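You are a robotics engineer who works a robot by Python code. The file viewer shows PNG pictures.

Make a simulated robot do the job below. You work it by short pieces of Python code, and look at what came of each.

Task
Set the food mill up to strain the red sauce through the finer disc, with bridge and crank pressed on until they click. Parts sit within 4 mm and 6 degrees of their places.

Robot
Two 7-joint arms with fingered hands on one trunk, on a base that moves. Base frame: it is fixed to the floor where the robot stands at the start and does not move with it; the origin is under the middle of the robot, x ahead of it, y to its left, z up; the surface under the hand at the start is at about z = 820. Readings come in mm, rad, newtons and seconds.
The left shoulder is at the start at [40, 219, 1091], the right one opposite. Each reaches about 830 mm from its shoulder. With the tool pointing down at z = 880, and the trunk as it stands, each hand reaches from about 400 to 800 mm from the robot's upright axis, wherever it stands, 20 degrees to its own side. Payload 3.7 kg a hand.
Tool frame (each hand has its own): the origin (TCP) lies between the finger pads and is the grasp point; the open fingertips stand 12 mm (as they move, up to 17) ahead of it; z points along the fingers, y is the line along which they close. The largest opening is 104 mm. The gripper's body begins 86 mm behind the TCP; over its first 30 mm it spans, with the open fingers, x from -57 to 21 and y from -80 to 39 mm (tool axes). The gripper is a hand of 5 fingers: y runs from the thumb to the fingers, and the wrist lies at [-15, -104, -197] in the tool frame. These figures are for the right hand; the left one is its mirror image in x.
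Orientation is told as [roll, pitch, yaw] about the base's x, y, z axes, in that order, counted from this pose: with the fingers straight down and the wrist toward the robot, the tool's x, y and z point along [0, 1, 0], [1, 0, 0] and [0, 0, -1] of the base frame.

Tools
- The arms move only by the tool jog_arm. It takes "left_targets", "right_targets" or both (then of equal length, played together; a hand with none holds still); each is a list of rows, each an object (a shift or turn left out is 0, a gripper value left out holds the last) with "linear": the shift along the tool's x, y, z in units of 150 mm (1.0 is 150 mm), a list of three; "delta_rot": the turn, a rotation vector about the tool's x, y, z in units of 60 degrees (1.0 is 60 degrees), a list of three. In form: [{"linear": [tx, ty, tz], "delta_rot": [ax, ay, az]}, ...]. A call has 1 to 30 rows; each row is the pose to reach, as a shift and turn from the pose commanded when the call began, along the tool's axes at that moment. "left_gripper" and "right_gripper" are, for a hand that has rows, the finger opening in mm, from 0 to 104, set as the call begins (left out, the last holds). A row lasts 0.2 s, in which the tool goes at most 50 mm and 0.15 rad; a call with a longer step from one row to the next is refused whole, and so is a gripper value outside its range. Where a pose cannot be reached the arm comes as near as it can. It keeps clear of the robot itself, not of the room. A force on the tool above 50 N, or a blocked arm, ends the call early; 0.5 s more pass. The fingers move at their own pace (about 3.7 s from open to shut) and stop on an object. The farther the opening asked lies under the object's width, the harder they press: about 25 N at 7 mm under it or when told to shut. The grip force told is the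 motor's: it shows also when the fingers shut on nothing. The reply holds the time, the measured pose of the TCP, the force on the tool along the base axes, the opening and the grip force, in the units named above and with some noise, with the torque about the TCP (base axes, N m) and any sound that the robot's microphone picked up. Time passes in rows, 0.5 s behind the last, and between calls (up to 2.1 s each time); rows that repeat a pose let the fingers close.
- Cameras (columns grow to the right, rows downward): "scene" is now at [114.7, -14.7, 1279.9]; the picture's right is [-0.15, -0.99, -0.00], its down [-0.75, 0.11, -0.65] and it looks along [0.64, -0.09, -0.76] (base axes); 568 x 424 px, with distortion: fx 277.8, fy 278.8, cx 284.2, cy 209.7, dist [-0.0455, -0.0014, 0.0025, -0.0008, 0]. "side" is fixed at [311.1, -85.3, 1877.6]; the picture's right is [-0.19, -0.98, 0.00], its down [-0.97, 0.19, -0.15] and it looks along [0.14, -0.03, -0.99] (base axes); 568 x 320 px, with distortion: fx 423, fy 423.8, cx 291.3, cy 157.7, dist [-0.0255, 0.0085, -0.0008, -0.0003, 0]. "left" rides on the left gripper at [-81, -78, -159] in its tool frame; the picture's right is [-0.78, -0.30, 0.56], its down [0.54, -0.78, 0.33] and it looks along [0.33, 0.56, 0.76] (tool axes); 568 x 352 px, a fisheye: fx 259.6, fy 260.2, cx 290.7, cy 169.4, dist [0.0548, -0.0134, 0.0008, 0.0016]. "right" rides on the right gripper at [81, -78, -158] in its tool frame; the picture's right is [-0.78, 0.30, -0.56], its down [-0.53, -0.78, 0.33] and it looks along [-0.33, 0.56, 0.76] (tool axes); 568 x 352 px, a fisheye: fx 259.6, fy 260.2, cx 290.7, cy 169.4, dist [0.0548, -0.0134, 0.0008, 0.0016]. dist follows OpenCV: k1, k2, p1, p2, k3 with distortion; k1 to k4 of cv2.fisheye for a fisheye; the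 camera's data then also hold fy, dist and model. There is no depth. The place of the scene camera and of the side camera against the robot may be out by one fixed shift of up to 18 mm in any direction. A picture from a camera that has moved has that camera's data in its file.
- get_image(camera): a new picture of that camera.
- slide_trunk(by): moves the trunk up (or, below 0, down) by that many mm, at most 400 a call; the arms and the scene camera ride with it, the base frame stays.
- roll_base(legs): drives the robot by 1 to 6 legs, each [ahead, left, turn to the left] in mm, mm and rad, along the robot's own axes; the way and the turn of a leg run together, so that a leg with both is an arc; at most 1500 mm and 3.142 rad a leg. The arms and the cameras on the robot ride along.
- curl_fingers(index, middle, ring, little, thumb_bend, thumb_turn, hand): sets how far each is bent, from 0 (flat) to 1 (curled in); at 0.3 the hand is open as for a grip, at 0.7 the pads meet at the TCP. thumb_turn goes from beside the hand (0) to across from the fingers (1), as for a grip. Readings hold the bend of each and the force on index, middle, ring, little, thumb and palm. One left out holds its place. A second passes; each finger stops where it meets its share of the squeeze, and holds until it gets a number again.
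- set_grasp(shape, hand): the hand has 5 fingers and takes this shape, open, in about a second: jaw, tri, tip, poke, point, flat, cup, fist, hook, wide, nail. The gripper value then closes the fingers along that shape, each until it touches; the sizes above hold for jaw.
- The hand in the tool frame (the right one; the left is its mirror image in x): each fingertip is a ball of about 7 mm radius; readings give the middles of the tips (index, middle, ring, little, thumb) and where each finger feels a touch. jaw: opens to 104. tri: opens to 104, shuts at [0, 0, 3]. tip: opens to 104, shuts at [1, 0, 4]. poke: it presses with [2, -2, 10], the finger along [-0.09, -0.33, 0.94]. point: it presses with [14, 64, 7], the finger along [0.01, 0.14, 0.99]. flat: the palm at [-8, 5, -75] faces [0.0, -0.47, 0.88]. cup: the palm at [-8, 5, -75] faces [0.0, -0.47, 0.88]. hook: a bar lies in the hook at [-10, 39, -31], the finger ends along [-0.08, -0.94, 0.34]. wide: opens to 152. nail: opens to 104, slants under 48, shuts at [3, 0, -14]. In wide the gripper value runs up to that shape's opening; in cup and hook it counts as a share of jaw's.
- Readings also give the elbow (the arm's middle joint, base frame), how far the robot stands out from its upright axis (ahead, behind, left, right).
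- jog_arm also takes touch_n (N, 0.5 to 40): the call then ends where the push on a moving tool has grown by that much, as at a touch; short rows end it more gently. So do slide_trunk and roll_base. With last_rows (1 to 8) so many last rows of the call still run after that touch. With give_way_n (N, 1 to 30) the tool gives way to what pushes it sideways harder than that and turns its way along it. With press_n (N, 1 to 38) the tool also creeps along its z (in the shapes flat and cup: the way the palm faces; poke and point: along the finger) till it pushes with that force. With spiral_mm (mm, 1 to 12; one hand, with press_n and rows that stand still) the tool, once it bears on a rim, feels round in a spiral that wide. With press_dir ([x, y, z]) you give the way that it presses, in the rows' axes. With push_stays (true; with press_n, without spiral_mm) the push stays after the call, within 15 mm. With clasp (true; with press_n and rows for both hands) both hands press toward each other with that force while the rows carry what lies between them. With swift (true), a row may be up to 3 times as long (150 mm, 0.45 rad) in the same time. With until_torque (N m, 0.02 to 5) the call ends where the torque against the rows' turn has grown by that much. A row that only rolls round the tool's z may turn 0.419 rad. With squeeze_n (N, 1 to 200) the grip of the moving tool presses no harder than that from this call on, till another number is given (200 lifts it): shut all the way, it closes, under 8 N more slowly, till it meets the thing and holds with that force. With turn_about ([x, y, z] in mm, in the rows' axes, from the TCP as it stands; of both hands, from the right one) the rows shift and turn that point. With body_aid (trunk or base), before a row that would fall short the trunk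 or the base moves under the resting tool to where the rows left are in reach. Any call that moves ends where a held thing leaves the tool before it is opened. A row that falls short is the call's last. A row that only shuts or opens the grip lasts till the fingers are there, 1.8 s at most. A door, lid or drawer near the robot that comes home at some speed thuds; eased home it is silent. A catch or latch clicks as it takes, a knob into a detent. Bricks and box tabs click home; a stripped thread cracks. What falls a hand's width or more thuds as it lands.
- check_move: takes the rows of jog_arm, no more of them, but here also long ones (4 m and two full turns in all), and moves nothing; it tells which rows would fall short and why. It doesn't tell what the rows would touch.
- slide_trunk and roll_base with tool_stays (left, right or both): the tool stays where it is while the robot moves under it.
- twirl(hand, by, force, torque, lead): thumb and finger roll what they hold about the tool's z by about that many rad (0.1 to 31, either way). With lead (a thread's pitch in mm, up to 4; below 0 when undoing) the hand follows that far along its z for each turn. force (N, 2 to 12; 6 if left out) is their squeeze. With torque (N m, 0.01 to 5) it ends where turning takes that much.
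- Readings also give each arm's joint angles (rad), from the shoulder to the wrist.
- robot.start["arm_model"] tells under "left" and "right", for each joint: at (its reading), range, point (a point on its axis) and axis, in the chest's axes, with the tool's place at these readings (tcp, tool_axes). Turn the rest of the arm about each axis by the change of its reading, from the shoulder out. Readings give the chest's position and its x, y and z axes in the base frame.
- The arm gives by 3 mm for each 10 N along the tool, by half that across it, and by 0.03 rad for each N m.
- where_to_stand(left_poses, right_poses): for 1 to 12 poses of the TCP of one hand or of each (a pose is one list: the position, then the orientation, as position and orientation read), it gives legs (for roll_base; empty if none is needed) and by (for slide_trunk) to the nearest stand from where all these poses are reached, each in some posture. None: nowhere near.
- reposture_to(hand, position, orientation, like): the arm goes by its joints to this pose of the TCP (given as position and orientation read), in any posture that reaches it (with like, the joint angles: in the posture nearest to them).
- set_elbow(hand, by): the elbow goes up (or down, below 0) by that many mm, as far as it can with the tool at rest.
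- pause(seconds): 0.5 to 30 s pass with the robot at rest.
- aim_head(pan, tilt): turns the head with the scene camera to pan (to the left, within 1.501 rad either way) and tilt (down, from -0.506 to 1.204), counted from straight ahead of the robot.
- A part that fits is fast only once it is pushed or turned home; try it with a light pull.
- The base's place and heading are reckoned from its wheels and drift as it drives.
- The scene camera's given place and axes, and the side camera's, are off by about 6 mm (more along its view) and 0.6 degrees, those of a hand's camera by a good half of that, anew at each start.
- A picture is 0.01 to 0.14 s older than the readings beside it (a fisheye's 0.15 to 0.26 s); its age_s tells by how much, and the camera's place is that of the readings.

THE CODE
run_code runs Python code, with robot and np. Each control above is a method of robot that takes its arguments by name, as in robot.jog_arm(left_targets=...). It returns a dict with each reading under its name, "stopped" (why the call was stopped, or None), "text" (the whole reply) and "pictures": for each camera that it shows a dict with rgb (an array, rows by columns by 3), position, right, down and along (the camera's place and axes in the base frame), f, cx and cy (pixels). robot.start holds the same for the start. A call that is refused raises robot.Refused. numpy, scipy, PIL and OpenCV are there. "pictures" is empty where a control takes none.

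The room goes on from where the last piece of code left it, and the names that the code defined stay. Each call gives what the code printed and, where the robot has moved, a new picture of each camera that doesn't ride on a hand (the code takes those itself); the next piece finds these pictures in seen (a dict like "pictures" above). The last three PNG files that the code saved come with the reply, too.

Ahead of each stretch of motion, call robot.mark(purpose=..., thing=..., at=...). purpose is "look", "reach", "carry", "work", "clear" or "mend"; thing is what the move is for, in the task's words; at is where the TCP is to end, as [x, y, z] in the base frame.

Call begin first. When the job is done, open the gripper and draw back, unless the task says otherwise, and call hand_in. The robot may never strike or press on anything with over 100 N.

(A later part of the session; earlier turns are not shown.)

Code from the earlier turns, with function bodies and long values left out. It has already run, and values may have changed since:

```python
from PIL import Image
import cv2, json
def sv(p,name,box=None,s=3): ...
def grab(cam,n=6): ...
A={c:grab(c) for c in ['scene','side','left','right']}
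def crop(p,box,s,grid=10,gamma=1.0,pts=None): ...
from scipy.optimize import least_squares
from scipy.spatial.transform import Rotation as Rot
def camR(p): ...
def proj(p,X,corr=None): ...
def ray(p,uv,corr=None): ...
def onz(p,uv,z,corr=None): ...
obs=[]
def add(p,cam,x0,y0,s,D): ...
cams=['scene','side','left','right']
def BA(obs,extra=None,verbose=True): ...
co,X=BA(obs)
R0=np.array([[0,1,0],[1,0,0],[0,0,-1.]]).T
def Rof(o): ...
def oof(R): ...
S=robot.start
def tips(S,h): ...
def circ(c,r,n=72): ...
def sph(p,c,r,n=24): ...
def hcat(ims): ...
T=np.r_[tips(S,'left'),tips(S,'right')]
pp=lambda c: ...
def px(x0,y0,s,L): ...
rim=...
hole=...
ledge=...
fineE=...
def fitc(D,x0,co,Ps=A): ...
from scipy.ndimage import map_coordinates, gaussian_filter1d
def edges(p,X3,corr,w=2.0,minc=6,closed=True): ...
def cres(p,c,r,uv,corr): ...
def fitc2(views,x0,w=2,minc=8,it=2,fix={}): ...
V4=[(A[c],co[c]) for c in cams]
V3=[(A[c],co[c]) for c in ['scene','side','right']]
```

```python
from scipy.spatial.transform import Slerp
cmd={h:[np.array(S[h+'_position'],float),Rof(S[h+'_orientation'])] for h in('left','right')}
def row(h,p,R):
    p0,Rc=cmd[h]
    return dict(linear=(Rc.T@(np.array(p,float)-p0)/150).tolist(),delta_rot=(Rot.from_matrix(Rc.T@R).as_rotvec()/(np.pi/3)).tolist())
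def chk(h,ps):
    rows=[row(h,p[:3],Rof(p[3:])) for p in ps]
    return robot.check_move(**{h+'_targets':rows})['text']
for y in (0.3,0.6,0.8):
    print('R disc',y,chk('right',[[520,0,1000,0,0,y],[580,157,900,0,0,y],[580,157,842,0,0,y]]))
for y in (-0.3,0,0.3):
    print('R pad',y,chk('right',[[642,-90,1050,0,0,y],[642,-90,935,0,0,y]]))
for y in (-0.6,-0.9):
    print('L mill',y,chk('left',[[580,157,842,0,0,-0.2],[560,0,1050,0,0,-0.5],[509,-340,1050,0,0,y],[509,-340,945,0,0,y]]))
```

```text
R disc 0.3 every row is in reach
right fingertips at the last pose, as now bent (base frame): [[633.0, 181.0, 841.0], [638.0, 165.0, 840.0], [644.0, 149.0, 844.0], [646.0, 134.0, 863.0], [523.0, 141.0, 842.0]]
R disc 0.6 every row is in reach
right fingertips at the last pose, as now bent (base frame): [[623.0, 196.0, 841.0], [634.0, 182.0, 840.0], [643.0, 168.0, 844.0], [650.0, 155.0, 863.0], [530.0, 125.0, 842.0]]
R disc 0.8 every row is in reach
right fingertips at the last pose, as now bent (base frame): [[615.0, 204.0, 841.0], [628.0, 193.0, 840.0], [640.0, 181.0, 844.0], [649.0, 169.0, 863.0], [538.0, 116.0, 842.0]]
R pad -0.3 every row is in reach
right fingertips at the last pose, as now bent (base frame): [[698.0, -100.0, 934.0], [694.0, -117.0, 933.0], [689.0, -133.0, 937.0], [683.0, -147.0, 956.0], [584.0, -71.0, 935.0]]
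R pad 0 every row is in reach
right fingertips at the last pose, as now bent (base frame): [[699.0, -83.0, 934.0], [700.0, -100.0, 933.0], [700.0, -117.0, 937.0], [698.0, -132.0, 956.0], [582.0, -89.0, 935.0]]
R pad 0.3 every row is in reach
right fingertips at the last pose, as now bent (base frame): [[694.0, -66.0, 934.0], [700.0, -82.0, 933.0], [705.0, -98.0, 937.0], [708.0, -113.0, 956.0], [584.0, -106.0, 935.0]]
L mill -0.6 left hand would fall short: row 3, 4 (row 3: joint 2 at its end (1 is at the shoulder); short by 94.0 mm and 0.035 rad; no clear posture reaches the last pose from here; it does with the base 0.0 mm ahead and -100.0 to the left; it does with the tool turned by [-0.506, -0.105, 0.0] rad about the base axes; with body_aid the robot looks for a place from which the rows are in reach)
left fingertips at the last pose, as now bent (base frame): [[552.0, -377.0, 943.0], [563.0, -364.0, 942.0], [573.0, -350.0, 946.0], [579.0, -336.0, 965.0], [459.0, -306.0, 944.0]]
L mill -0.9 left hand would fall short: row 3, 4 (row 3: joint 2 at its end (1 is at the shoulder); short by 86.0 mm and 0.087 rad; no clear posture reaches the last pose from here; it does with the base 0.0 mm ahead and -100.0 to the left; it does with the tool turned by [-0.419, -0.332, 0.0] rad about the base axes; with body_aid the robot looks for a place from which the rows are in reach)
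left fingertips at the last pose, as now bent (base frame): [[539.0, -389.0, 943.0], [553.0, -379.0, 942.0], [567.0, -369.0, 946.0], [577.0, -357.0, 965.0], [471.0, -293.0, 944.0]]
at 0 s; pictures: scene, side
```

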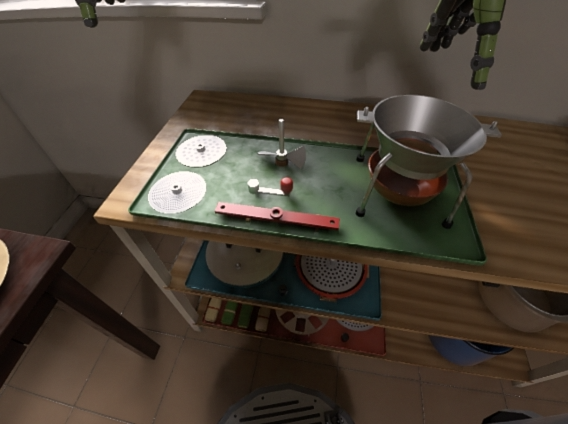

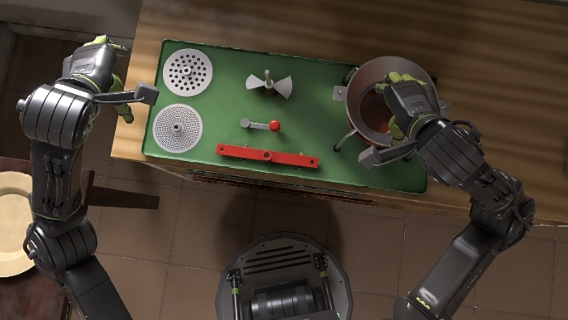

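```python
from scipy.interpolate import CubicSpline, PchipInterpolator
last=robot.start
def pose(h='right'): return np.array(last[h+'_position'],float),Rof(last[h+'_orientation'])
def show(r,h='right'):
    print('t',r.get('time'),'stopped:',r['stopped'])
    for k in ['position','orientation','ft_force','torque','finger_gap','finger_force','finger forces','fingertips','elbow','joint angles']:
        print('  ',k,r.get(h+'_'+k))
    for k in r:
        if not k.startswith(('left_','right_')) and k not in('stopped','text','time','pictures','trunk travel left (down, up)','stands out','chest axes','head pan, tilt'): print('  ',k,r[k])
        elif k.startswith(h+'_') and k[len(h)+1:] not in ['position','orientation','ft_force','torque','finger_gap','finger_force','finger forces','fingertips','elbow','joint angles','shape','bend']: print('  ',k,r[k])
def mkrows(h,wps,o,step=42,rstep=0.12,ease=True,rot_end=1.0,rot_start=0.0):
    p0,Rc=pose(h); cmd[h]=[p0,Rc]
    W=np.vstack([p0]+[np.array(w,float) for w in wps]); R1=Rc if o is None else (Rof(o) if np.shape(o)==(3,) else o)
    d=np.r_[0,np.cumsum(np.maximum(np.linalg.norm(np.diff(W,axis=0),axis=1),1e-3))]
    sp=PchipInterpolator(d,W); u=np.linspace(0,d[-1],400); Q=sp(u); a=np.r_[0,np.cumsum(np.linalg.norm(np.diff(Q,axis=0),axis=1)+1e-9)]
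    L=a[-1]; ang=np.linalg.norm(Rot.from_matrix(Rc.T@R1).as_rotvec())/(rot_end-rot_start)
    for n in range(1,31):
        w=np.ones(n)
        if ease and n>=4:
            w[0]=w[-1]=0.35; w[1]=w[-2]=0.75
        w/=w.sum()
        if w.max()*L<=step and w.max()*ang<=rstep: break
    else: raise Exception('too long')
    s=np.clip(np.cumsum(w),0,1); sl=Slerp([0,1],Rot.from_matrix([Rc,R1]))
    Ps=sp(np.interp(s*L,a,u)); Rs=sl(np.clip((s-rot_start)/(rot_end-rot_start),0,1)).as_matrix()
    return [row(h,p,R) for p,R in zip(Ps,Rs)]
def go(wps,o=None,h='right',grip=None,step=42,rstep=0.12,hold=0,ease=True,rot_end=1.0,rot_start=0.0,check=False,quiet=False,**kw):
    global last
    rows=mkrows(h,wps,o,step,rstep,ease,rot_end,rot_start); rows+= [rows[-1]]*hold
    if check:
        t=robot.check_move(**{h+'_targets':rows})['text']; print(len(rows),t)
        if 'every row is in reach' not in t or check=='only': return None
    a={h+'_targets':rows}
    if grip is not None: a[h+'_gripper']=grip
    last=robot.jog_arm(**a,**kw)
    if not quiet: show(last,h)
    return last
def still(n=1,h='right',grip=None,**kw):
    global last
    a={h+'_targets':[dict(linear=[0,0,0])]*n}
    if grip is not None: a[h+'_gripper']=grip
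    last=robot.jog_arm(**a,**kw); show(last,h); return last
def tcp_for(pt,off,o): return np.array(pt,float)-Rof(o)@np.array(off,float)
o=[0,0,0.5]
g=tcp_for([580,157.6,843],[-2,0,0],o)
robot.mark(purpose='reach',thing='finer disc',at=g.tolist())
go([[468,-150,1055],[515,0,940],[565,120,900],[g[0],g[1],885]],o,grip=42,check=True)
B1=grab('right',4); S1=last
print((B1['position']-pose()[0])@pose()[1])
crop(B1,(0,0,568,352),2.7,grid=50,gamma=.8).save('a.png')
```

```text
15 every row is in reach
right fingertips at the last pose, as now bent (base frame): [[626.0, 194.0, 884.0], [635.0, 179.0, 883.0], [643.0, 164.0, 887.0], [649.0, 150.0, 906.0], [526.0, 132.0, 885.0]]
t 4.1 stopped: None
   position [576.6, 160.2, 886.2]
   orientation [0.0, 0.001, 0.496]
   ft_force [0.1, 0.0, 0.4]
   torque [0.01, -0.02, -0.03]
   finger_gap 41.8
   finger_force 0.1
   finger forces [0.1, 0.0, 0.0, 0.0, 0.1, 0.1]
   fingertips [[5.6, 28.3, 3.6], [-12.0, 27.9, 4.9], [-26.7, 28.6, -0.5], [-42.3, 31.7, -12.3], [0.5, -28.9, 3.0]]
   elbow [352.6, -160.5, 1073.8]
   joint angles [1.499, -0.117, -1.473, 1.04, 1.035, -1.121, 0.744]
   right joints allow a turn about the tool's z of [0.698, -0.873]
   robot x, y, heading [-0.3, 2.6, -0.0]
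   chest position [2.4, 1.4, 1091.0]
[  80.89877143  -77.58918005 -158.92249029]
at 4 s; pictures: scene, side, a.png
```

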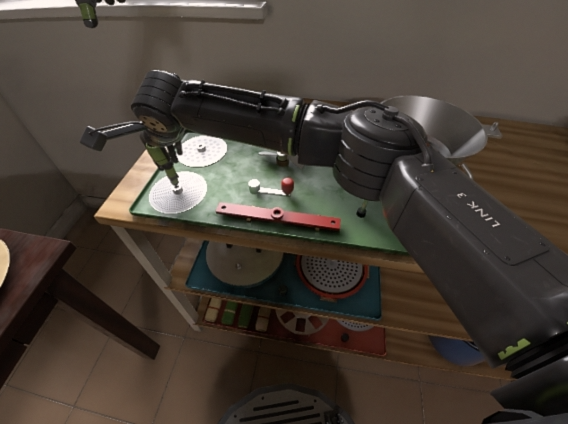

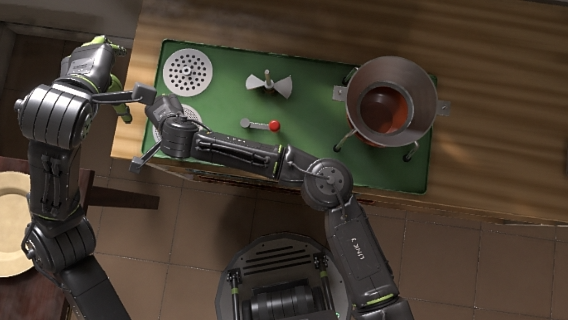

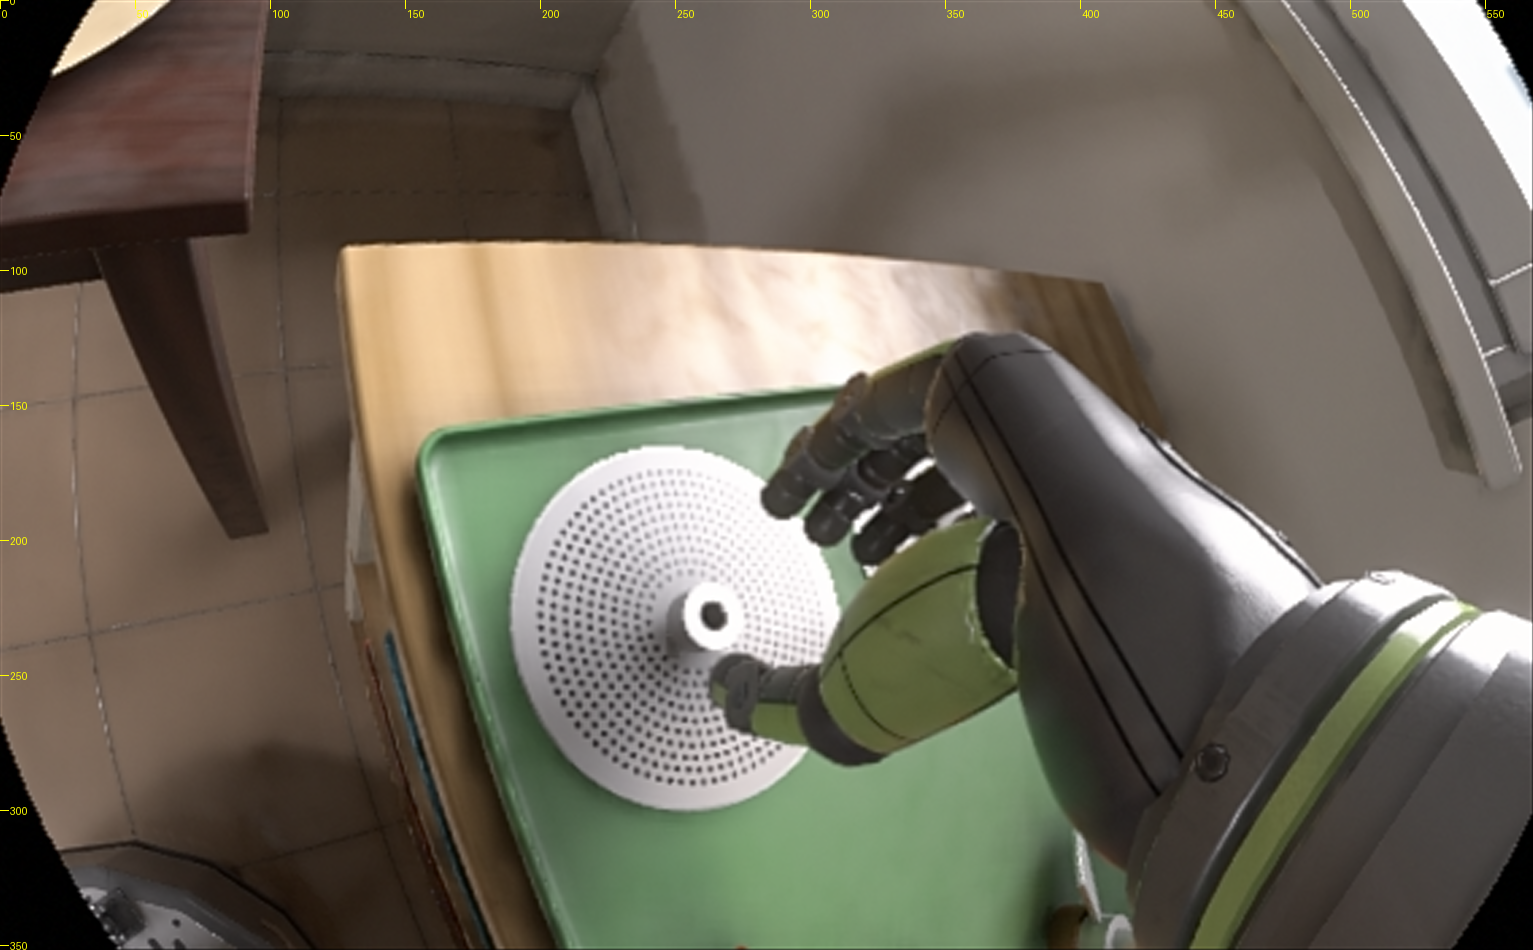

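```python
print(last['text'])
A2={c:grab(c,4) for c in ['scene','side','left']}
for k in A2: print(k, {a:b for a,b in A2[k].items() if a in('position','right','down','along')})
print({a:b for a,b in B1.items() if a in('position','right','down','along')})
x,e,E=fitc2([(B1,co['right'])],[580,157.7,831,64],w=5,it=3,fix={3:64}); print(x.round(1),e)
x,e,E=fitc2([(B1,None)],[580,157.7,831,64],w=5,it=3,fix={3:64}); print(x.round(1),e)
pts=proj(B1,np.vstack([circ([580,157.7,831],64),circ([580,157.7,845],11,24)]+[sph(B1,t,7) for t in tips(last,'right')]),co['right'])
crop(B1,(180,155,340,310),8,pts=pts).save('a.png')
crop(A2['side'],(320,45,460,175),9,gamma=0.7).save('b.png')
```

```text
time: 4.1
left_position: [579.3, 157.2, 1183.0]
left_orientation: [-0.002, 0.004, 0.002]
left_ft_force: [0.6, 0.0, -1.0]
left_torque: [0.01, -0.01, 0.01]
left_finger_gap: 103.6
left_finger_force: 0.1
left_shape: jaw
left_bend: [0.3, 0.3, 0.3, 0.3, 0.3, 0.97]
left_finger forces: [0.0, 0.0, 0.0, 0.0, 0.1, 0.1]
left_fingertips: [[-6.4, 58.0, 3.2], [11.3, 59.3, 3.5], [28.4, 59.5, 0.4], [42.8, 57.0, -18.6], [0.1, -58.5, 1.7]]
left_joint angles: [1.737, 0.311, -0.724, 1.22, 0.85, -1.967, 0.557]
left_elbow: [338.4, 300.7, 1154.6]
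right_position: [576.6, 160.2, 886.2]
right_orientation: [0.0, 0.001, 0.496]
right_ft_force: [0.1, 0.0, 0.4]
right_torque: [0.01, -0.02, -0.03]
right_finger_gap: 41.8
right_finger_force: 0.1
right_shape: jaw
right_bend: [0.54, 0.54, 0.54, 0.54, 0.54, 1.0]
right_finger forces: [0.1, 0.0, 0.0, 0.0, 0.1, 0.1]
right_fingertips: [[5.6, 28.3, 3.6], [-12.0, 27.9, 4.9], [-26.7, 28.6, -0.5], [-42.3, 31.7, -12.3], [0.5, -28.9, 3.0]]
right_joint angles: [1.499, -0.117, -1.473, 1.04, 1.035, -1.121, 0.744]
right_elbow: [352.6, -160.5, 1073.8]
right joints allow a turn about the tool's z of: [0.698, -0.873]
trunk travel left (down, up): [-328.0, 143.0]
robot x, y, heading: [-0.3, 2.6, -0.0]
stands out: [656.0, 384.0, 383.0, 278.0]
chest position: [2.4, 1.4, 1091.0]
chest axes: [[1.0, 0.0, -0.0029], [0.0, 1.0, -0.0012], [0.0029, 0.0012, 1.0]]
head pan, tilt: [-0.147, 0.866]
scene {'position': array([ 115.6,  -12.1, 1280.7]), 'right': array([-0.1467, -0.9892,  0.0016]), 'down': array([-0.7551,  0.1109, -0.6462]), 'along': array([ 0.639 , -0.096 , -0.7632])}
side {'position': array([ 311.1,  -85.3, 1877.6]), 'right': array([-0.192 , -0.9814,  0.    ]), 'down': array([-0.9708,  0.1899, -0.1468]), 'along': array([ 0.1441, -0.0282, -0.9892])}
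left {'position': array([ 502.6,   74.6, 1341.4]), 'right': array([-0.297 , -0.7775, -0.5544]), 'down': array([-0.7783,  0.5335, -0.3312]), 'along': array([ 0.5532,  0.333 , -0.7635])}
{'position': array([ 470. ,  194.5, 1045.2]), 'right': array([ 0.6294, -0.5418,  0.5571]), 'down': array([-0.4289, -0.84  , -0.3325]), 'along': array([ 0.648 , -0.0297, -0.761 ])}
[577.8 157.3 832.7  64. ] 0.1944671200771018
[579.9 157.1 829.   64. ] 0.195952479501052
at 4 s; pictures: a.png, b.png
```

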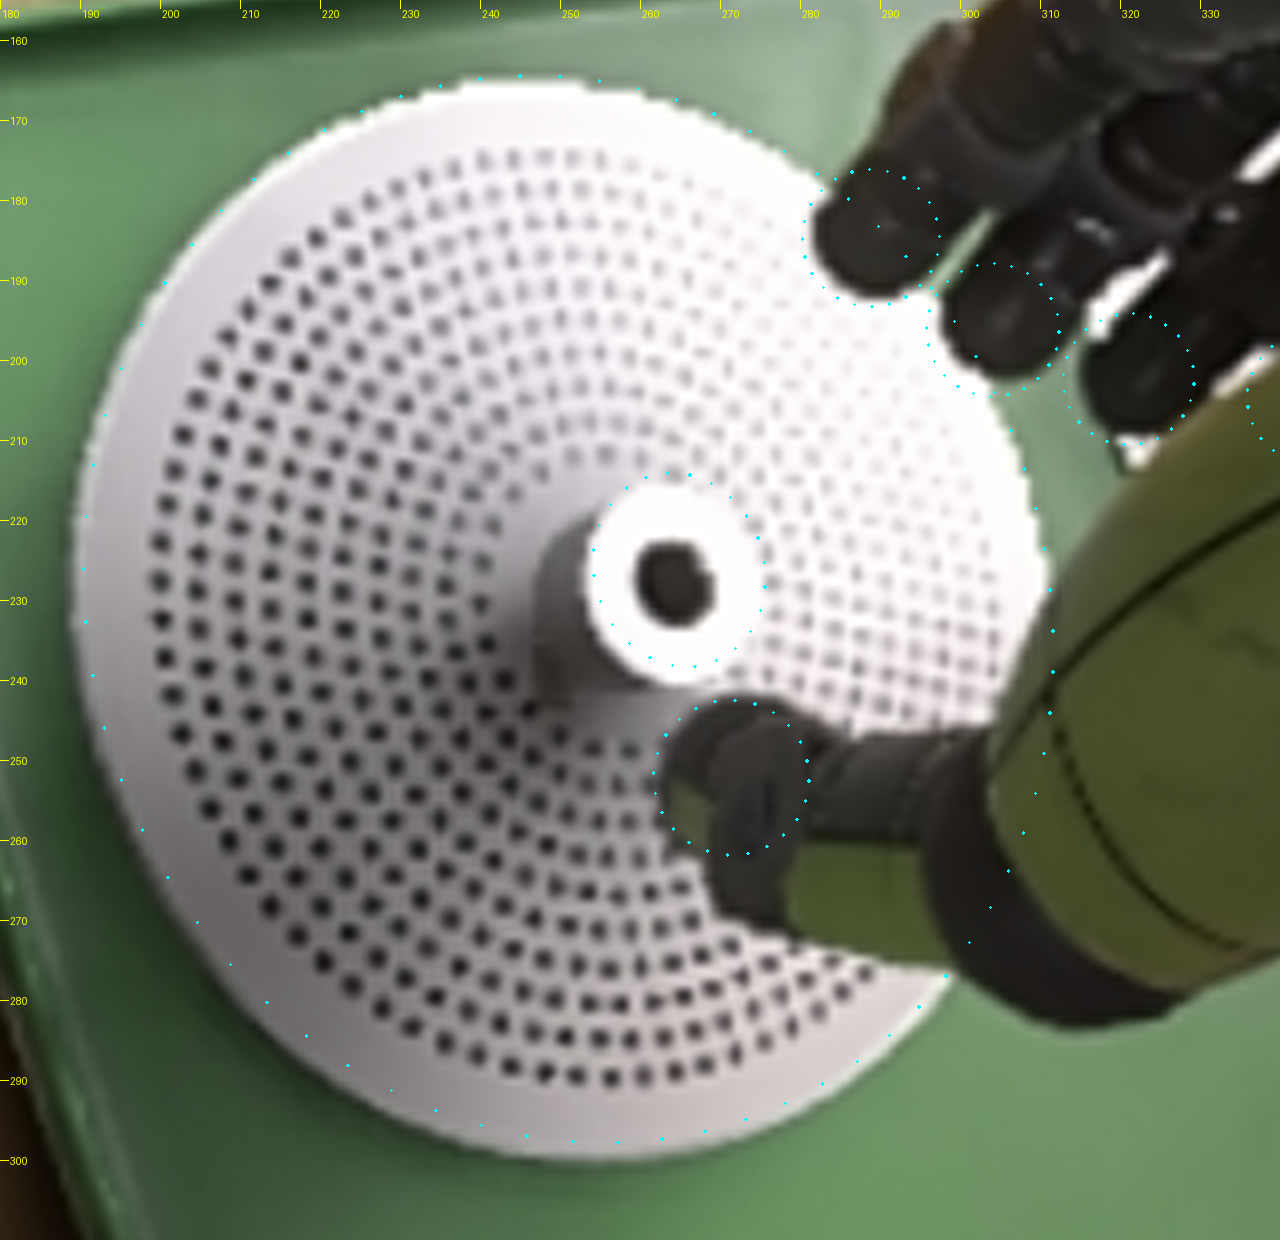

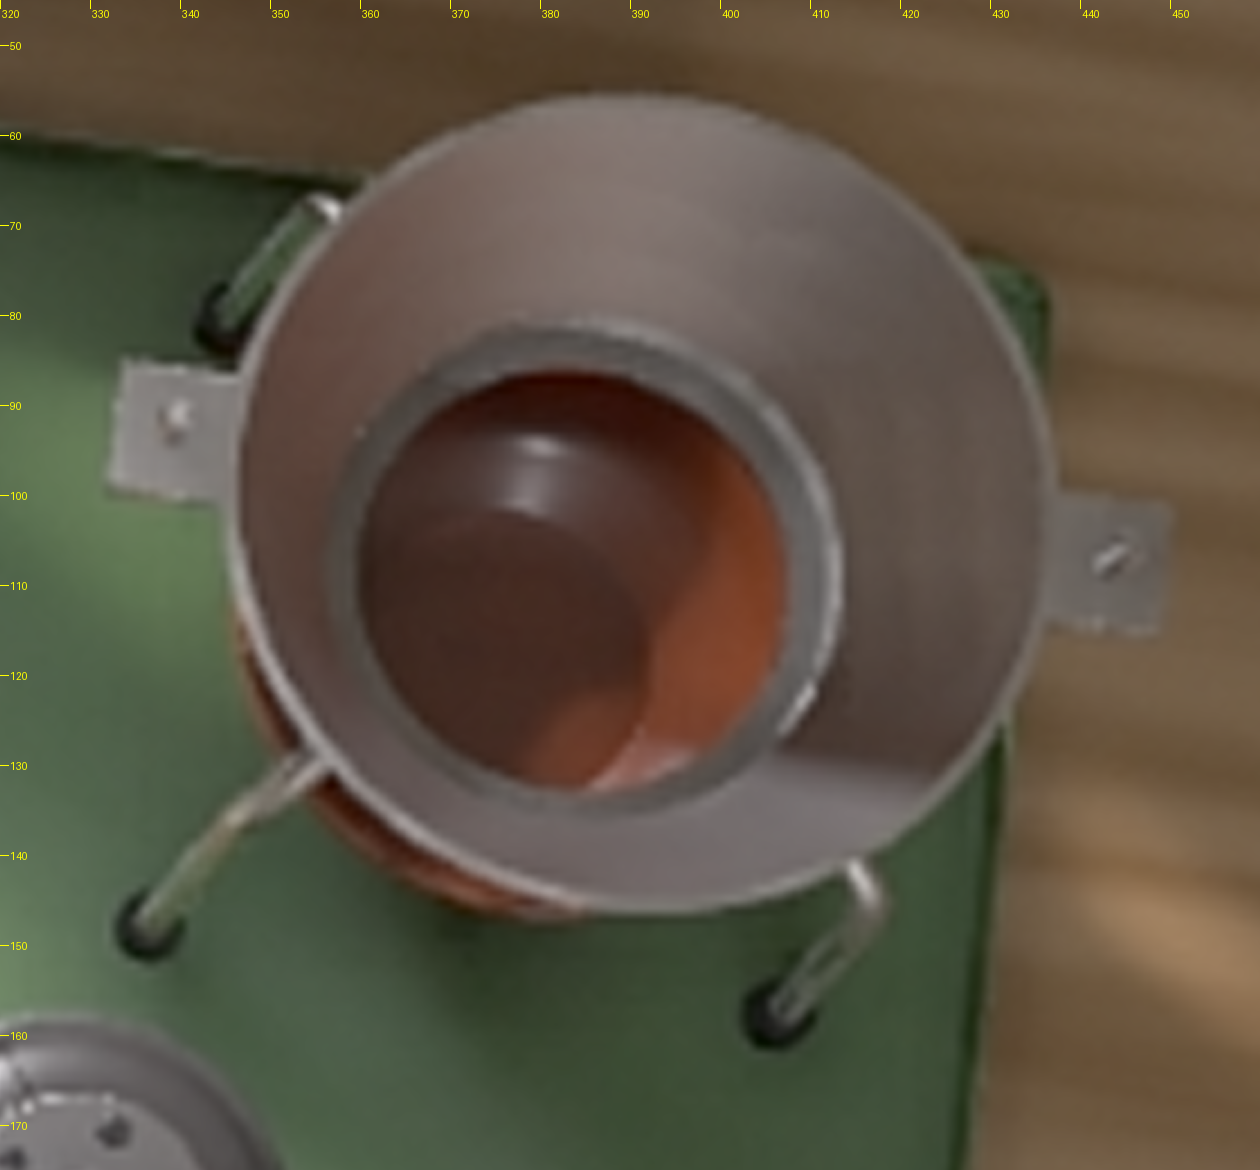

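```python
HE=[]
def he(S,p):
    R=Rof(S['right_orientation']); HE.append(((p['position']-np.array(S['right_position']))@R, camR(p)@R))
he(robot.start,A['right']); he(S1,B1)
def campose(p):
    off=np.clip(np.mean([h[0] for h in HE],0),[80.5,-78.5,-158.5],[81.5,-77.5,-157.5]); M=Rot.from_matrix([h[1] for h in HE]).mean().as_matrix()
    R=camR(p).T@M; return p['position']-R@off,R
_seen_t=[0,S1['time']]
def pose(h='right'):
    if h!='right': return np.array(last[h+'_position'],float),Rof(last[h+'_orientation'])
    p=robot.get_image(camera='right')['pictures']['right']
    if last['time'] not in _seen_t: _seen_t.append(last['time']); he(last,p)
    return campose(p)
def pr(): p,R=pose(); print('cam-based TCP',p.round(1),oof(R).round(4))
pr()
g=tcp_for([578.7,157.3,843],[-2,0,0],o)
robot.mark(purpose='reach',thing='finer disc',at=g.tolist())
go([g],o,step=12,hold=2); pr()
B2=grab('right',3)
crop(B2,(180,130,360,310),7).save('a.png')
```

```text
cam-based TCP [577.4 160.4 886.7] [-0.0002 -0.0002  0.4962]
t 5.8 stopped: None
   position [578.0, 161.0, 842.9]
   orientation [0.001, 0.001, 0.506]
   ft_force [-0.5, 0.0, 0.4]
   torque [-0.03, 0.0, -0.02]
   finger_gap 41.8
   finger_force 0.1
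   finger forces [0.0, 0.1, 0.0, 0.1, 0.0, 0.0]
   fingertips [[5.6, 28.3, 3.6], [-12.0, 27.9, 4.9], [-26.7, 28.6, -0.5], [-42.3, 31.7, -12.3], [0.5, -28.9, 3.0]]
   elbow [349.9, -161.7, 1044.7]
   joint angles [1.422, -0.119, -1.503, 1.018, 0.981, -1.058, 0.742]
   right_mean force [0.17, 0.06, -0.33]
   right joints allow a turn about the tool's z of [0.698, -0.873]
   robot x, y, heading [-0.3, 2.6, -0.0]
   chest position [2.4, 1.4, 1091.0]
cam-based TCP [578.3 160.4 844.3] [-0.0008  0.0004  0.5053]
at 6 s; pictures: scene, side, a.png
```

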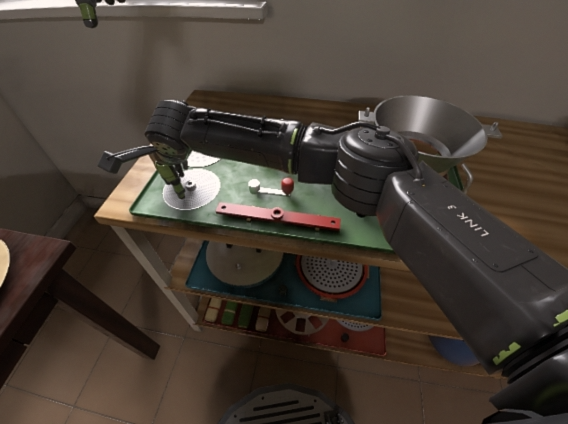

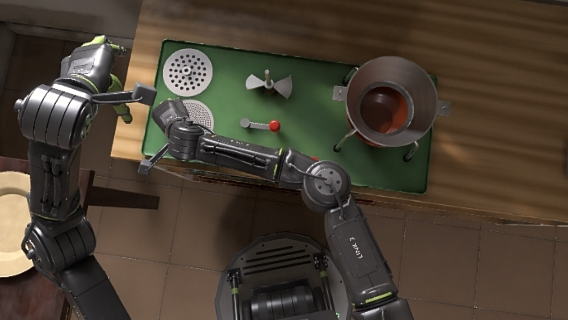

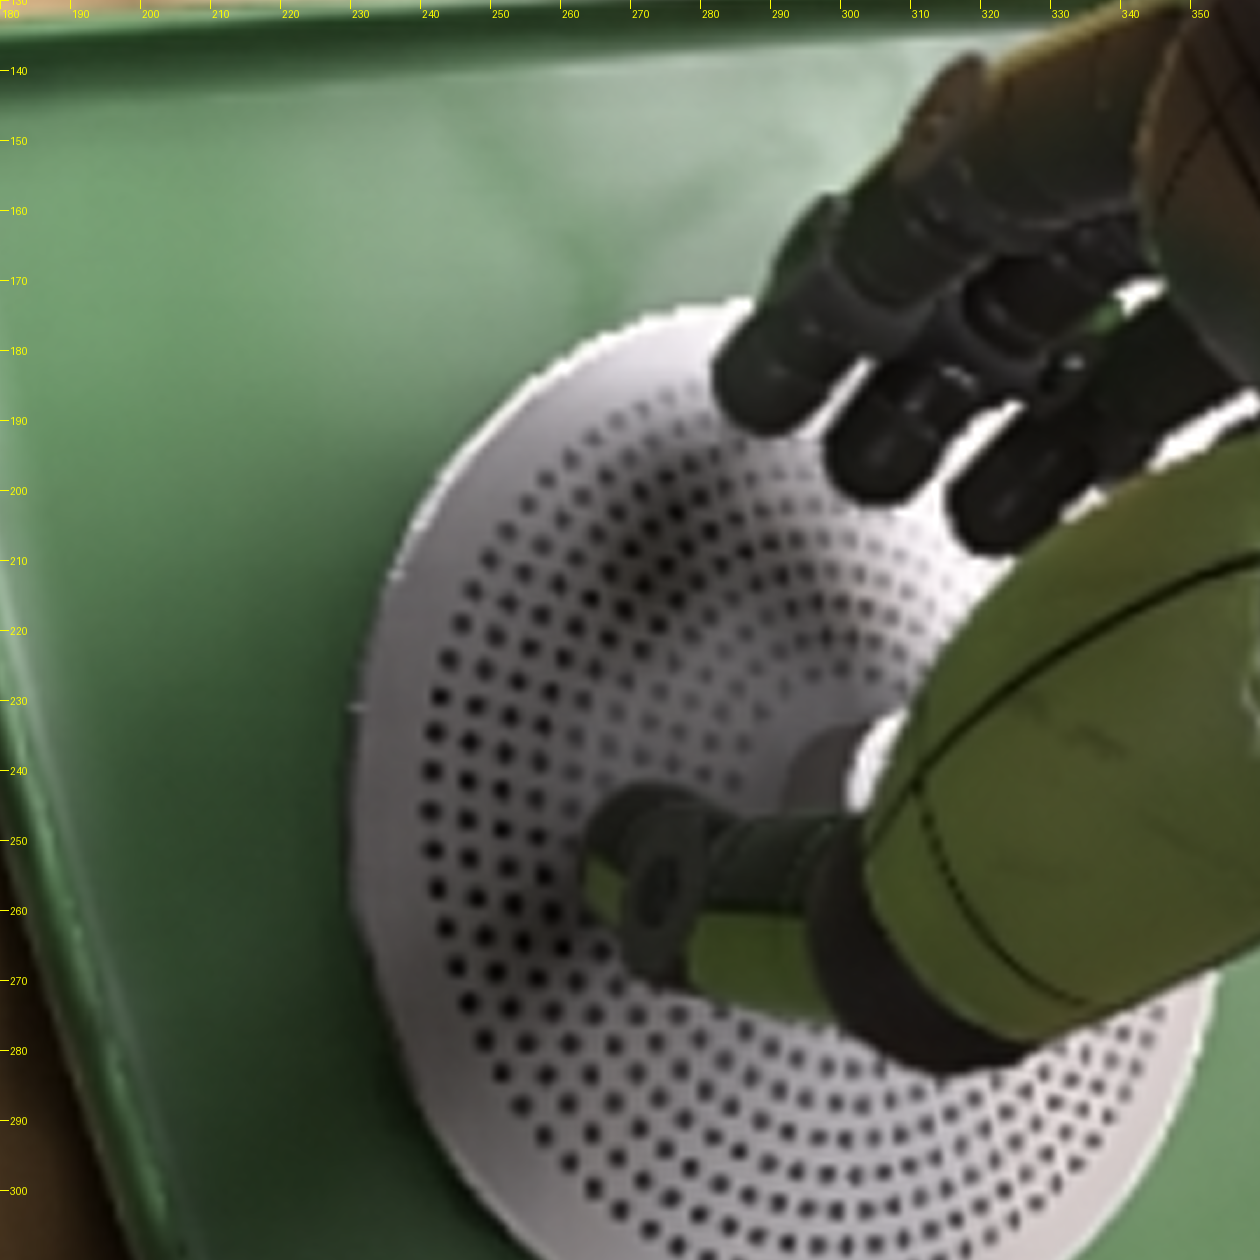

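```python
x,e,E=fitc2([(B1,co['right']),(B2,co['right'])],[578,157.3,832,64],w=4,it=3); print(x.round(1),e)
p,R=pose()
go([p+[0,-0.7,-6]],None,step=1.5,ease=False,touch_n=1.5); pr()
```

```text
[574.1 158.6 839.9  61.9] 0.293618616711146
t 7.5 stopped: stopped in row 5 (right hand): the force on the tool changed by as much as was asked; the commanded pose now lies on the row's line, as far along as the tool got
   position [578.2, 158.5, 839.9]
   orientation [0.001, 0.001, 0.506]
   ft_force [0.4, -1.0, 1.4]
   torque [-0.03, 0.0, 0.03]
   finger_gap 41.9
   finger_force 0.1
   finger forces [0.1, 0.1, 0.0, 0.0, 0.9, 0.1]
   fingertips [[5.6, 28.3, 3.6], [-12.0, 27.9, 4.9], [-26.7, 28.6, -0.5], [-42.3, 31.7, -12.3], [0.5, -28.9, 3.0]]
   elbow [348.8, -161.0, 1046.3]
   joint angles [1.415, -0.117, -1.504, 1.021, 0.974, -1.054, 0.744]
   right_touch [None, None, None, None, [3.9, -32.8, 11.7]]
   right joints allow a turn about the tool's z of [0.698, -0.873]
   robot x, y, heading [-0.3, 2.6, -0.0]
   chest position [2.3, 1.3, 1091.0]
   stopped in row 5 (right hand) the force on the tool changed by as much as was asked; the commanded pose now lies on the row's line, as far along as the tool got
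cam-based TCP [577.4 158.9 839.8] [0.001  0.001  0.5044]
at 7 s; pictures: scene, side
```

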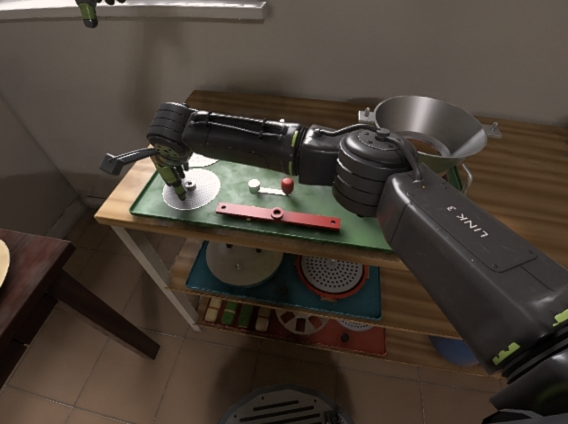

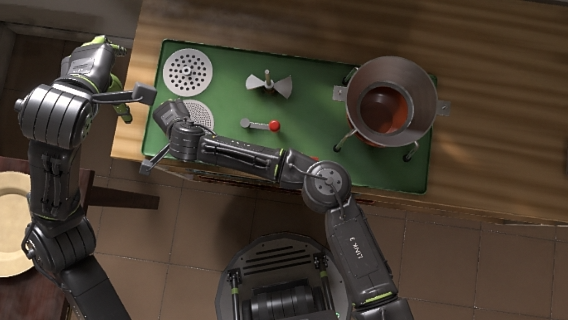

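```python
p,R=pose()
go([p+[0,0,1.0]],None,grip=8,hold=6,squeeze_n=18); pr()
B3=grab('right',3)
crop(B3,(200,150,380,330),6).save('a.png')
crop(grab('scene',3),(140,140,240,220),10).save('b.png')
```

```text
t 10.2 stopped: None
   position [577.5, 158.6, 840.1]
   orientation [0.001, 0.001, 0.506]
   ft_force [-0.7, 0.4, 0.1]
   torque [0.03, -0.01, 0.03]
   finger_gap 6.4
   finger_force 0.1
   finger forces [0.1, 0.0, 0.0, 0.1, 0.0, 0.1]
   fingertips [[6.2, 10.6, 4.1], [-10.9, 10.9, 4.4], [-27.0, 12.7, 1.4], [-42.9, 14.2, -11.9], [0.7, -11.8, 4.3]]
   elbow [348.8, -161.0, 1046.3]
   joint angles [1.415, -0.115, -1.504, 1.023, 0.974, -1.054, 0.745]
   right_mean force [-0.05, 0.16, -0.08]
   right joints allow a turn about the tool's z of [0.698, -0.873]
   robot x, y, heading [-0.3, 2.6, -0.0]
   chest position [2.4, 1.4, 1091.0]
cam-based TCP [578.1 158.5 840.3] [0.0028 0.0009 0.5057]
at 10 s; pictures: scene, side, a.png, b.png
```

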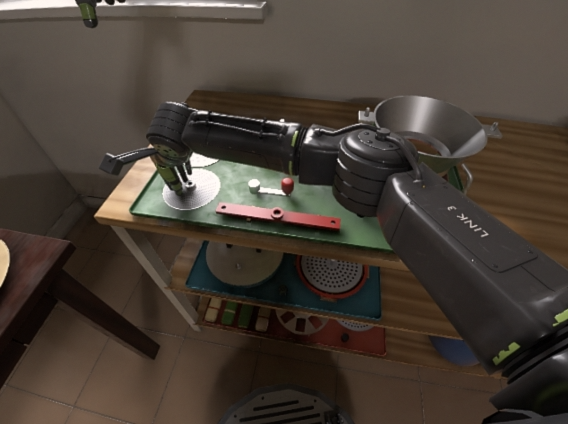

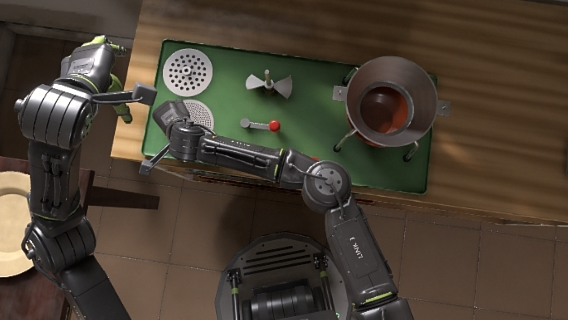

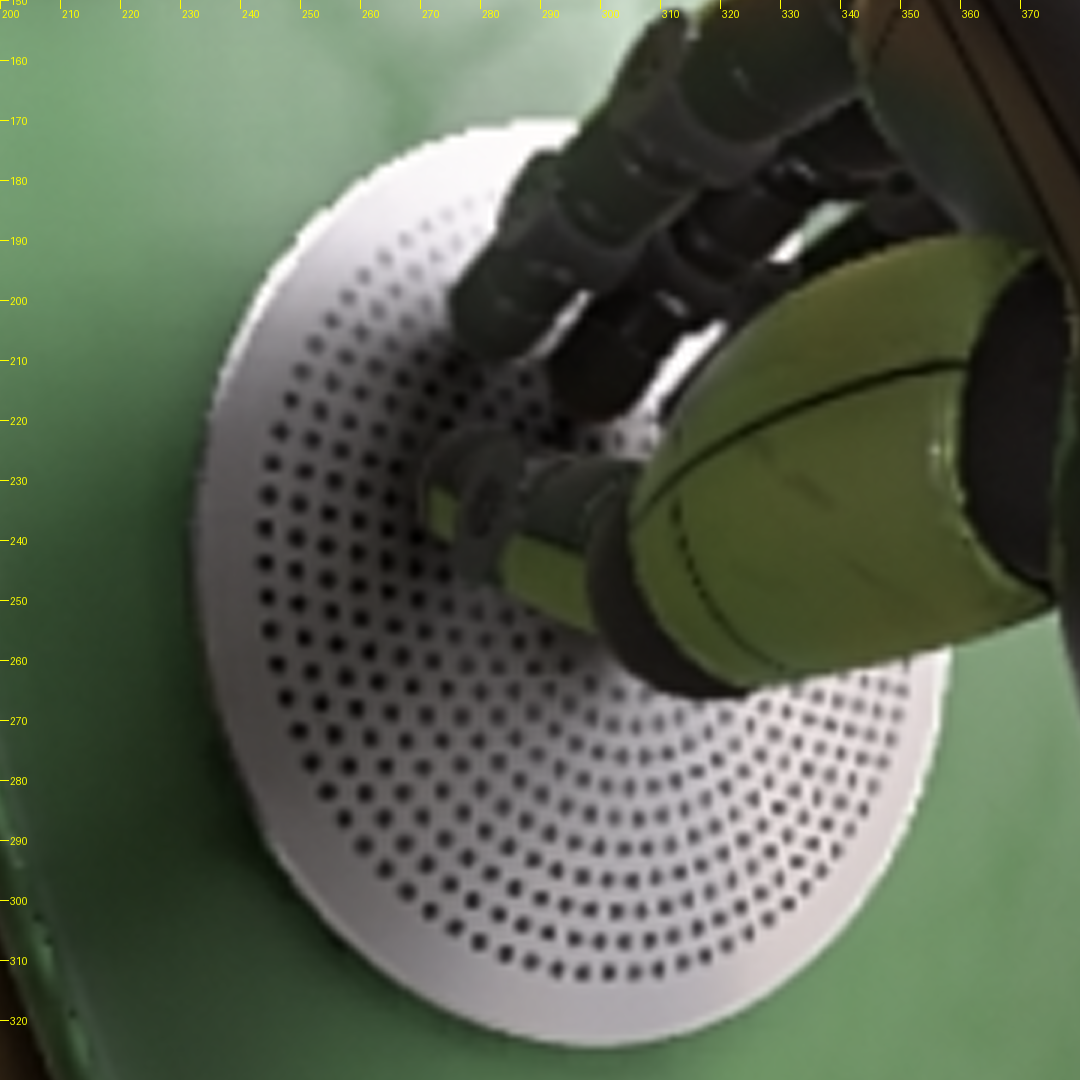

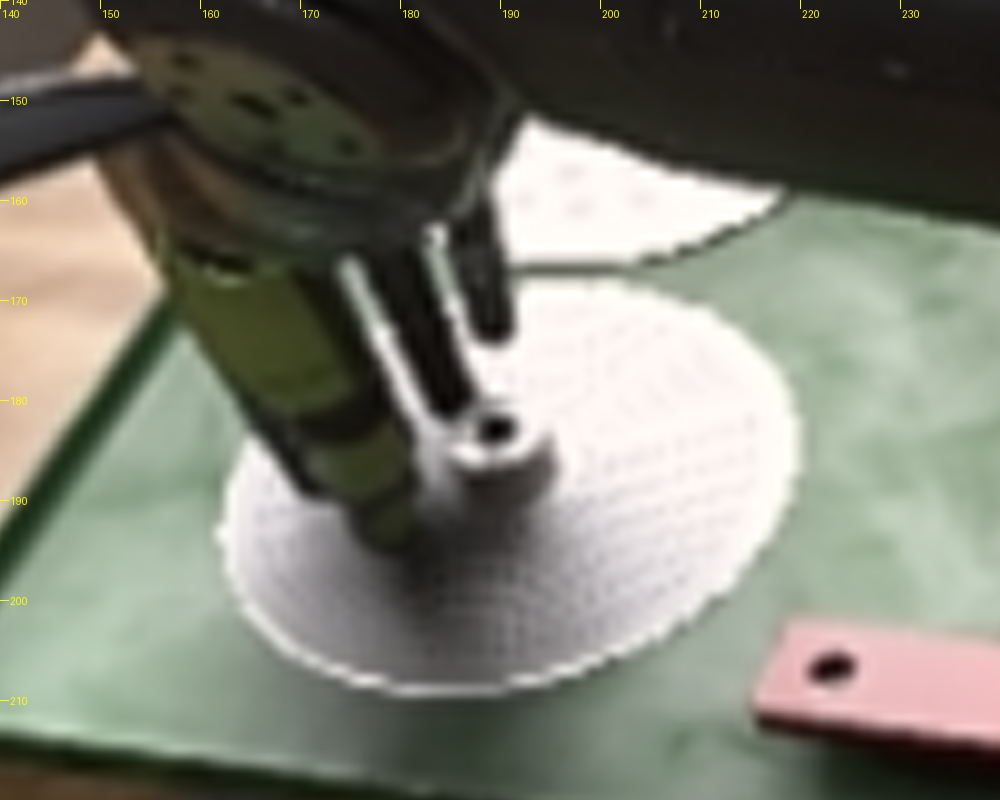

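```python
A3={c:grab(c,4) for c in ['scene','side','left']}
print(onz(A3['scene'],[(189.7,182.9)],844.7,co['scene']).round(1))
c0=onz(A3['scene'],[(189.7,182.9)],844.7,co['scene'])[0]
x,e,E=fitc2([(A3['scene'],co['scene'])],[c0[0],c0[1],831,64],w=2,it=3,fix={3:64,2:831}); print(x.round(1),e)
ed=px(200,150,6,[(540,118),(400,152),(270,280),(196,520),(215,740),(330,930),(480,1027),(600,1046),(760,1000),(890,850),(950,670)])
for cr in (co['right'],None):
    s=least_squares(lambda x:cres(B3,x[:3],64,ed,cr),[c0[0],c0[1],831]); print(s.x.round(1),np.std(s.fun))
    s=least_squares(lambda x:cres(B3,np.r_[x[:2],828.5],x[2],ed,cr),[c0[0],c0[1],64]); print(s.x.round(1),np.std(s.fun))
d=np.abs(A3['side']['rgb']-A['side']['rgb']); q=dict(A3['side']); q['rgb']=np.clip(d*3,0,255)
crop(q,(130,25,460,205),4).save('a.png')
crop(A3['left'],(300,100,568,330),5).save('b.png')
```

```text
[[585.8 127.8 844.7]]
[583.6 127.9 831.   64. ] 0.3784764110546946
[584.  128.7 831.4] 0.6613291486755315
[585.9 127.6  65.1] 0.6613291939246212
[586.3 128.6 827.9] 0.6393721739553792
[585.8 128.8  63.8] 0.6393721646332645
at 10 s; pictures: a.png, b.png
```

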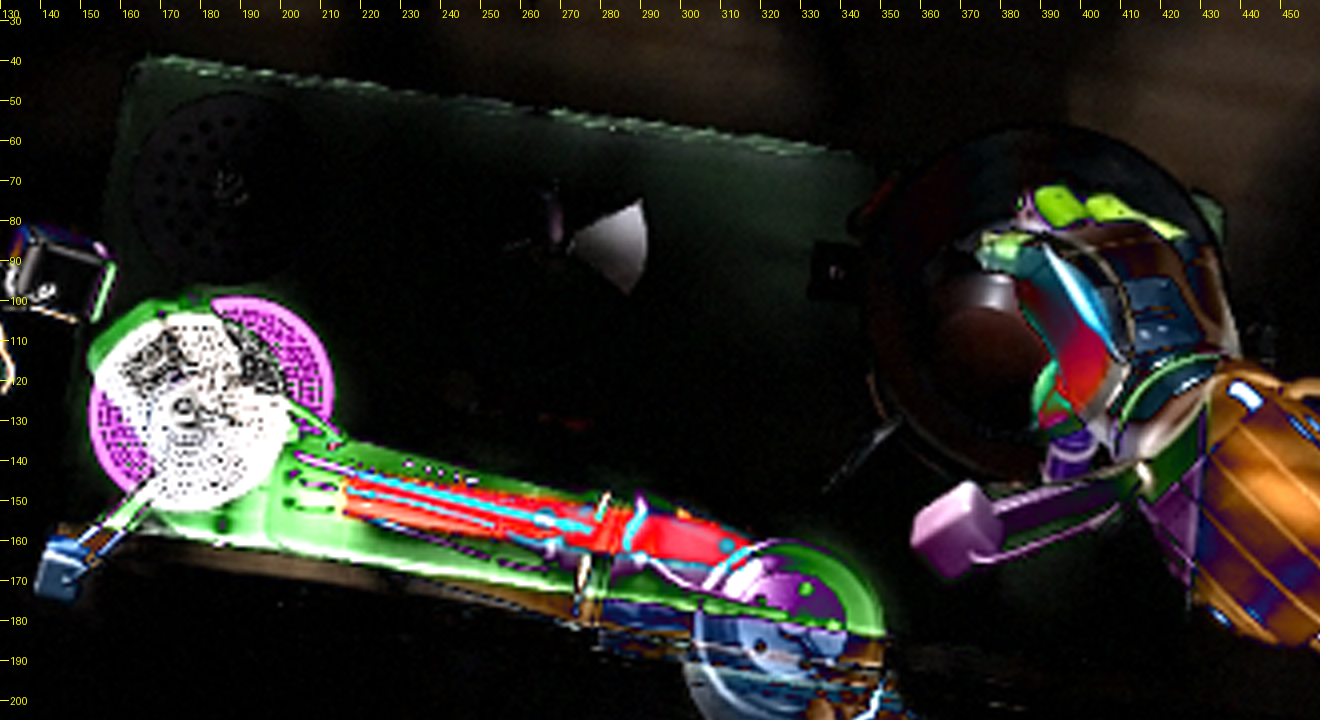

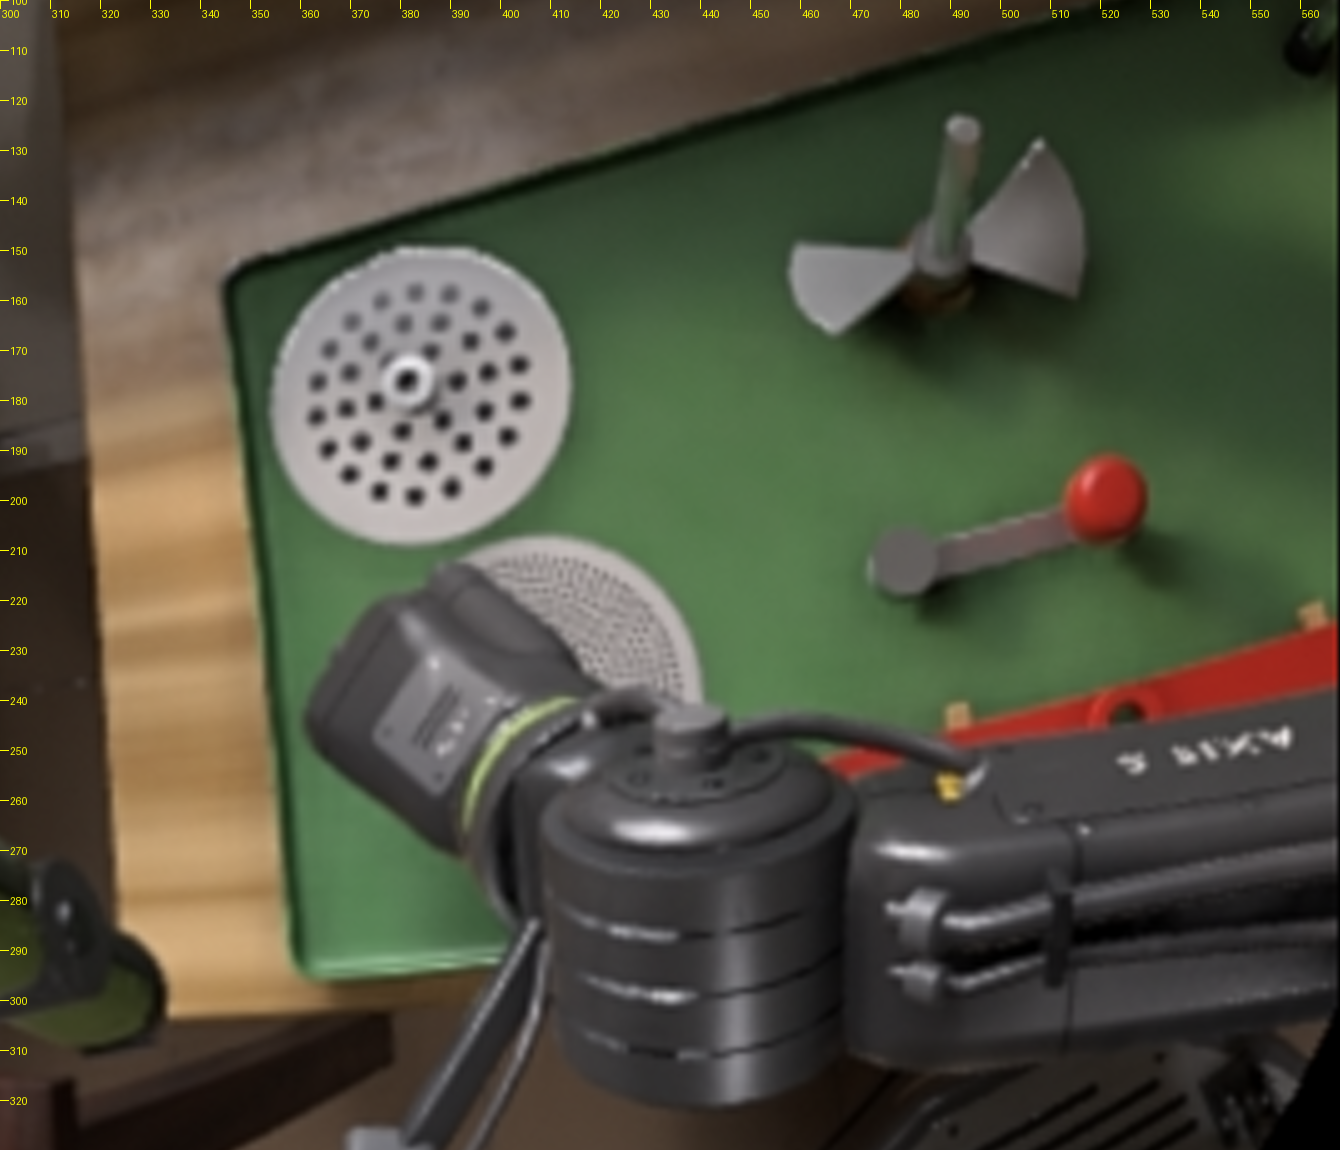

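```python
co['right']=np.r_[0.1,0,-1.0,co['right'][3:]]
g=tcp_for([585.3,128.6,841.5],[-2,0,0],o)
robot.mark(purpose='mend',thing='finer disc',at=g.tolist())
p,R=pose(); cmd['right']=[p,R]
d=R.T@(g-p); print(d)
rows=[dict(linear=[0,d[1]*s/150,-3*min(1,2*s)/150]) for s in (0.1,0.3,0.5,0.7,0.9)]+[dict(linear=[d[0]*s/150,d[1]/150,z/150]) for s,z in ((0.1,-3),(0.35,-3),(0.65,-3),(0.9,-2.5),(1,d[2]))]
last=robot.jog_arm(right_targets=rows,right_gripper=40); show(last); pr()
B4=grab('right',3)
pts=proj(B4,np.vstack([circ([585.3,128.6,828.5],64),circ([585.3,128.6,843],11,24)]),co['right'])
crop(B4,(190,130,360,310),6,pts=pts).save('a.png')
```

```text
[-27.67645196  -8.15072465  -1.26211519]
t 13.2 stopped: None
   position [584.7, 130.3, 840.8]
   orientation [0.003, 0.001, 0.504]
   ft_force [0.0, 0.3, -0.2]
   torque [0.0, -0.03, 0.0]
   finger_gap 37.3
   finger_force 0.1
   finger forces [0.0, 0.0, 0.1, 0.0, 0.0, 0.0]
   fingertips [[5.6, 27.2, 4.0], [-10.6, 27.1, 4.6], [-28.6, 27.0, -0.9], [-43.5, 30.2, -11.8], [-0.4, -28.4, 3.2]]
   elbow [353.1, -190.0, 1044.5]
   joint angles [1.41, -0.031, -1.489, 1.098, 0.976, -1.059, 0.728]
   right joints allow a turn about the tool's z of [0.873, -1.047]
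   robot x, y, heading [-0.3, 2.6, -0.0]
   chest position [2.5, 1.2, 1091.0]
cam-based TCP [583.9 129.5 842.5] [0.0024 0.0014 0.5046]
at 13 s; pictures: scene, side, a.png
```

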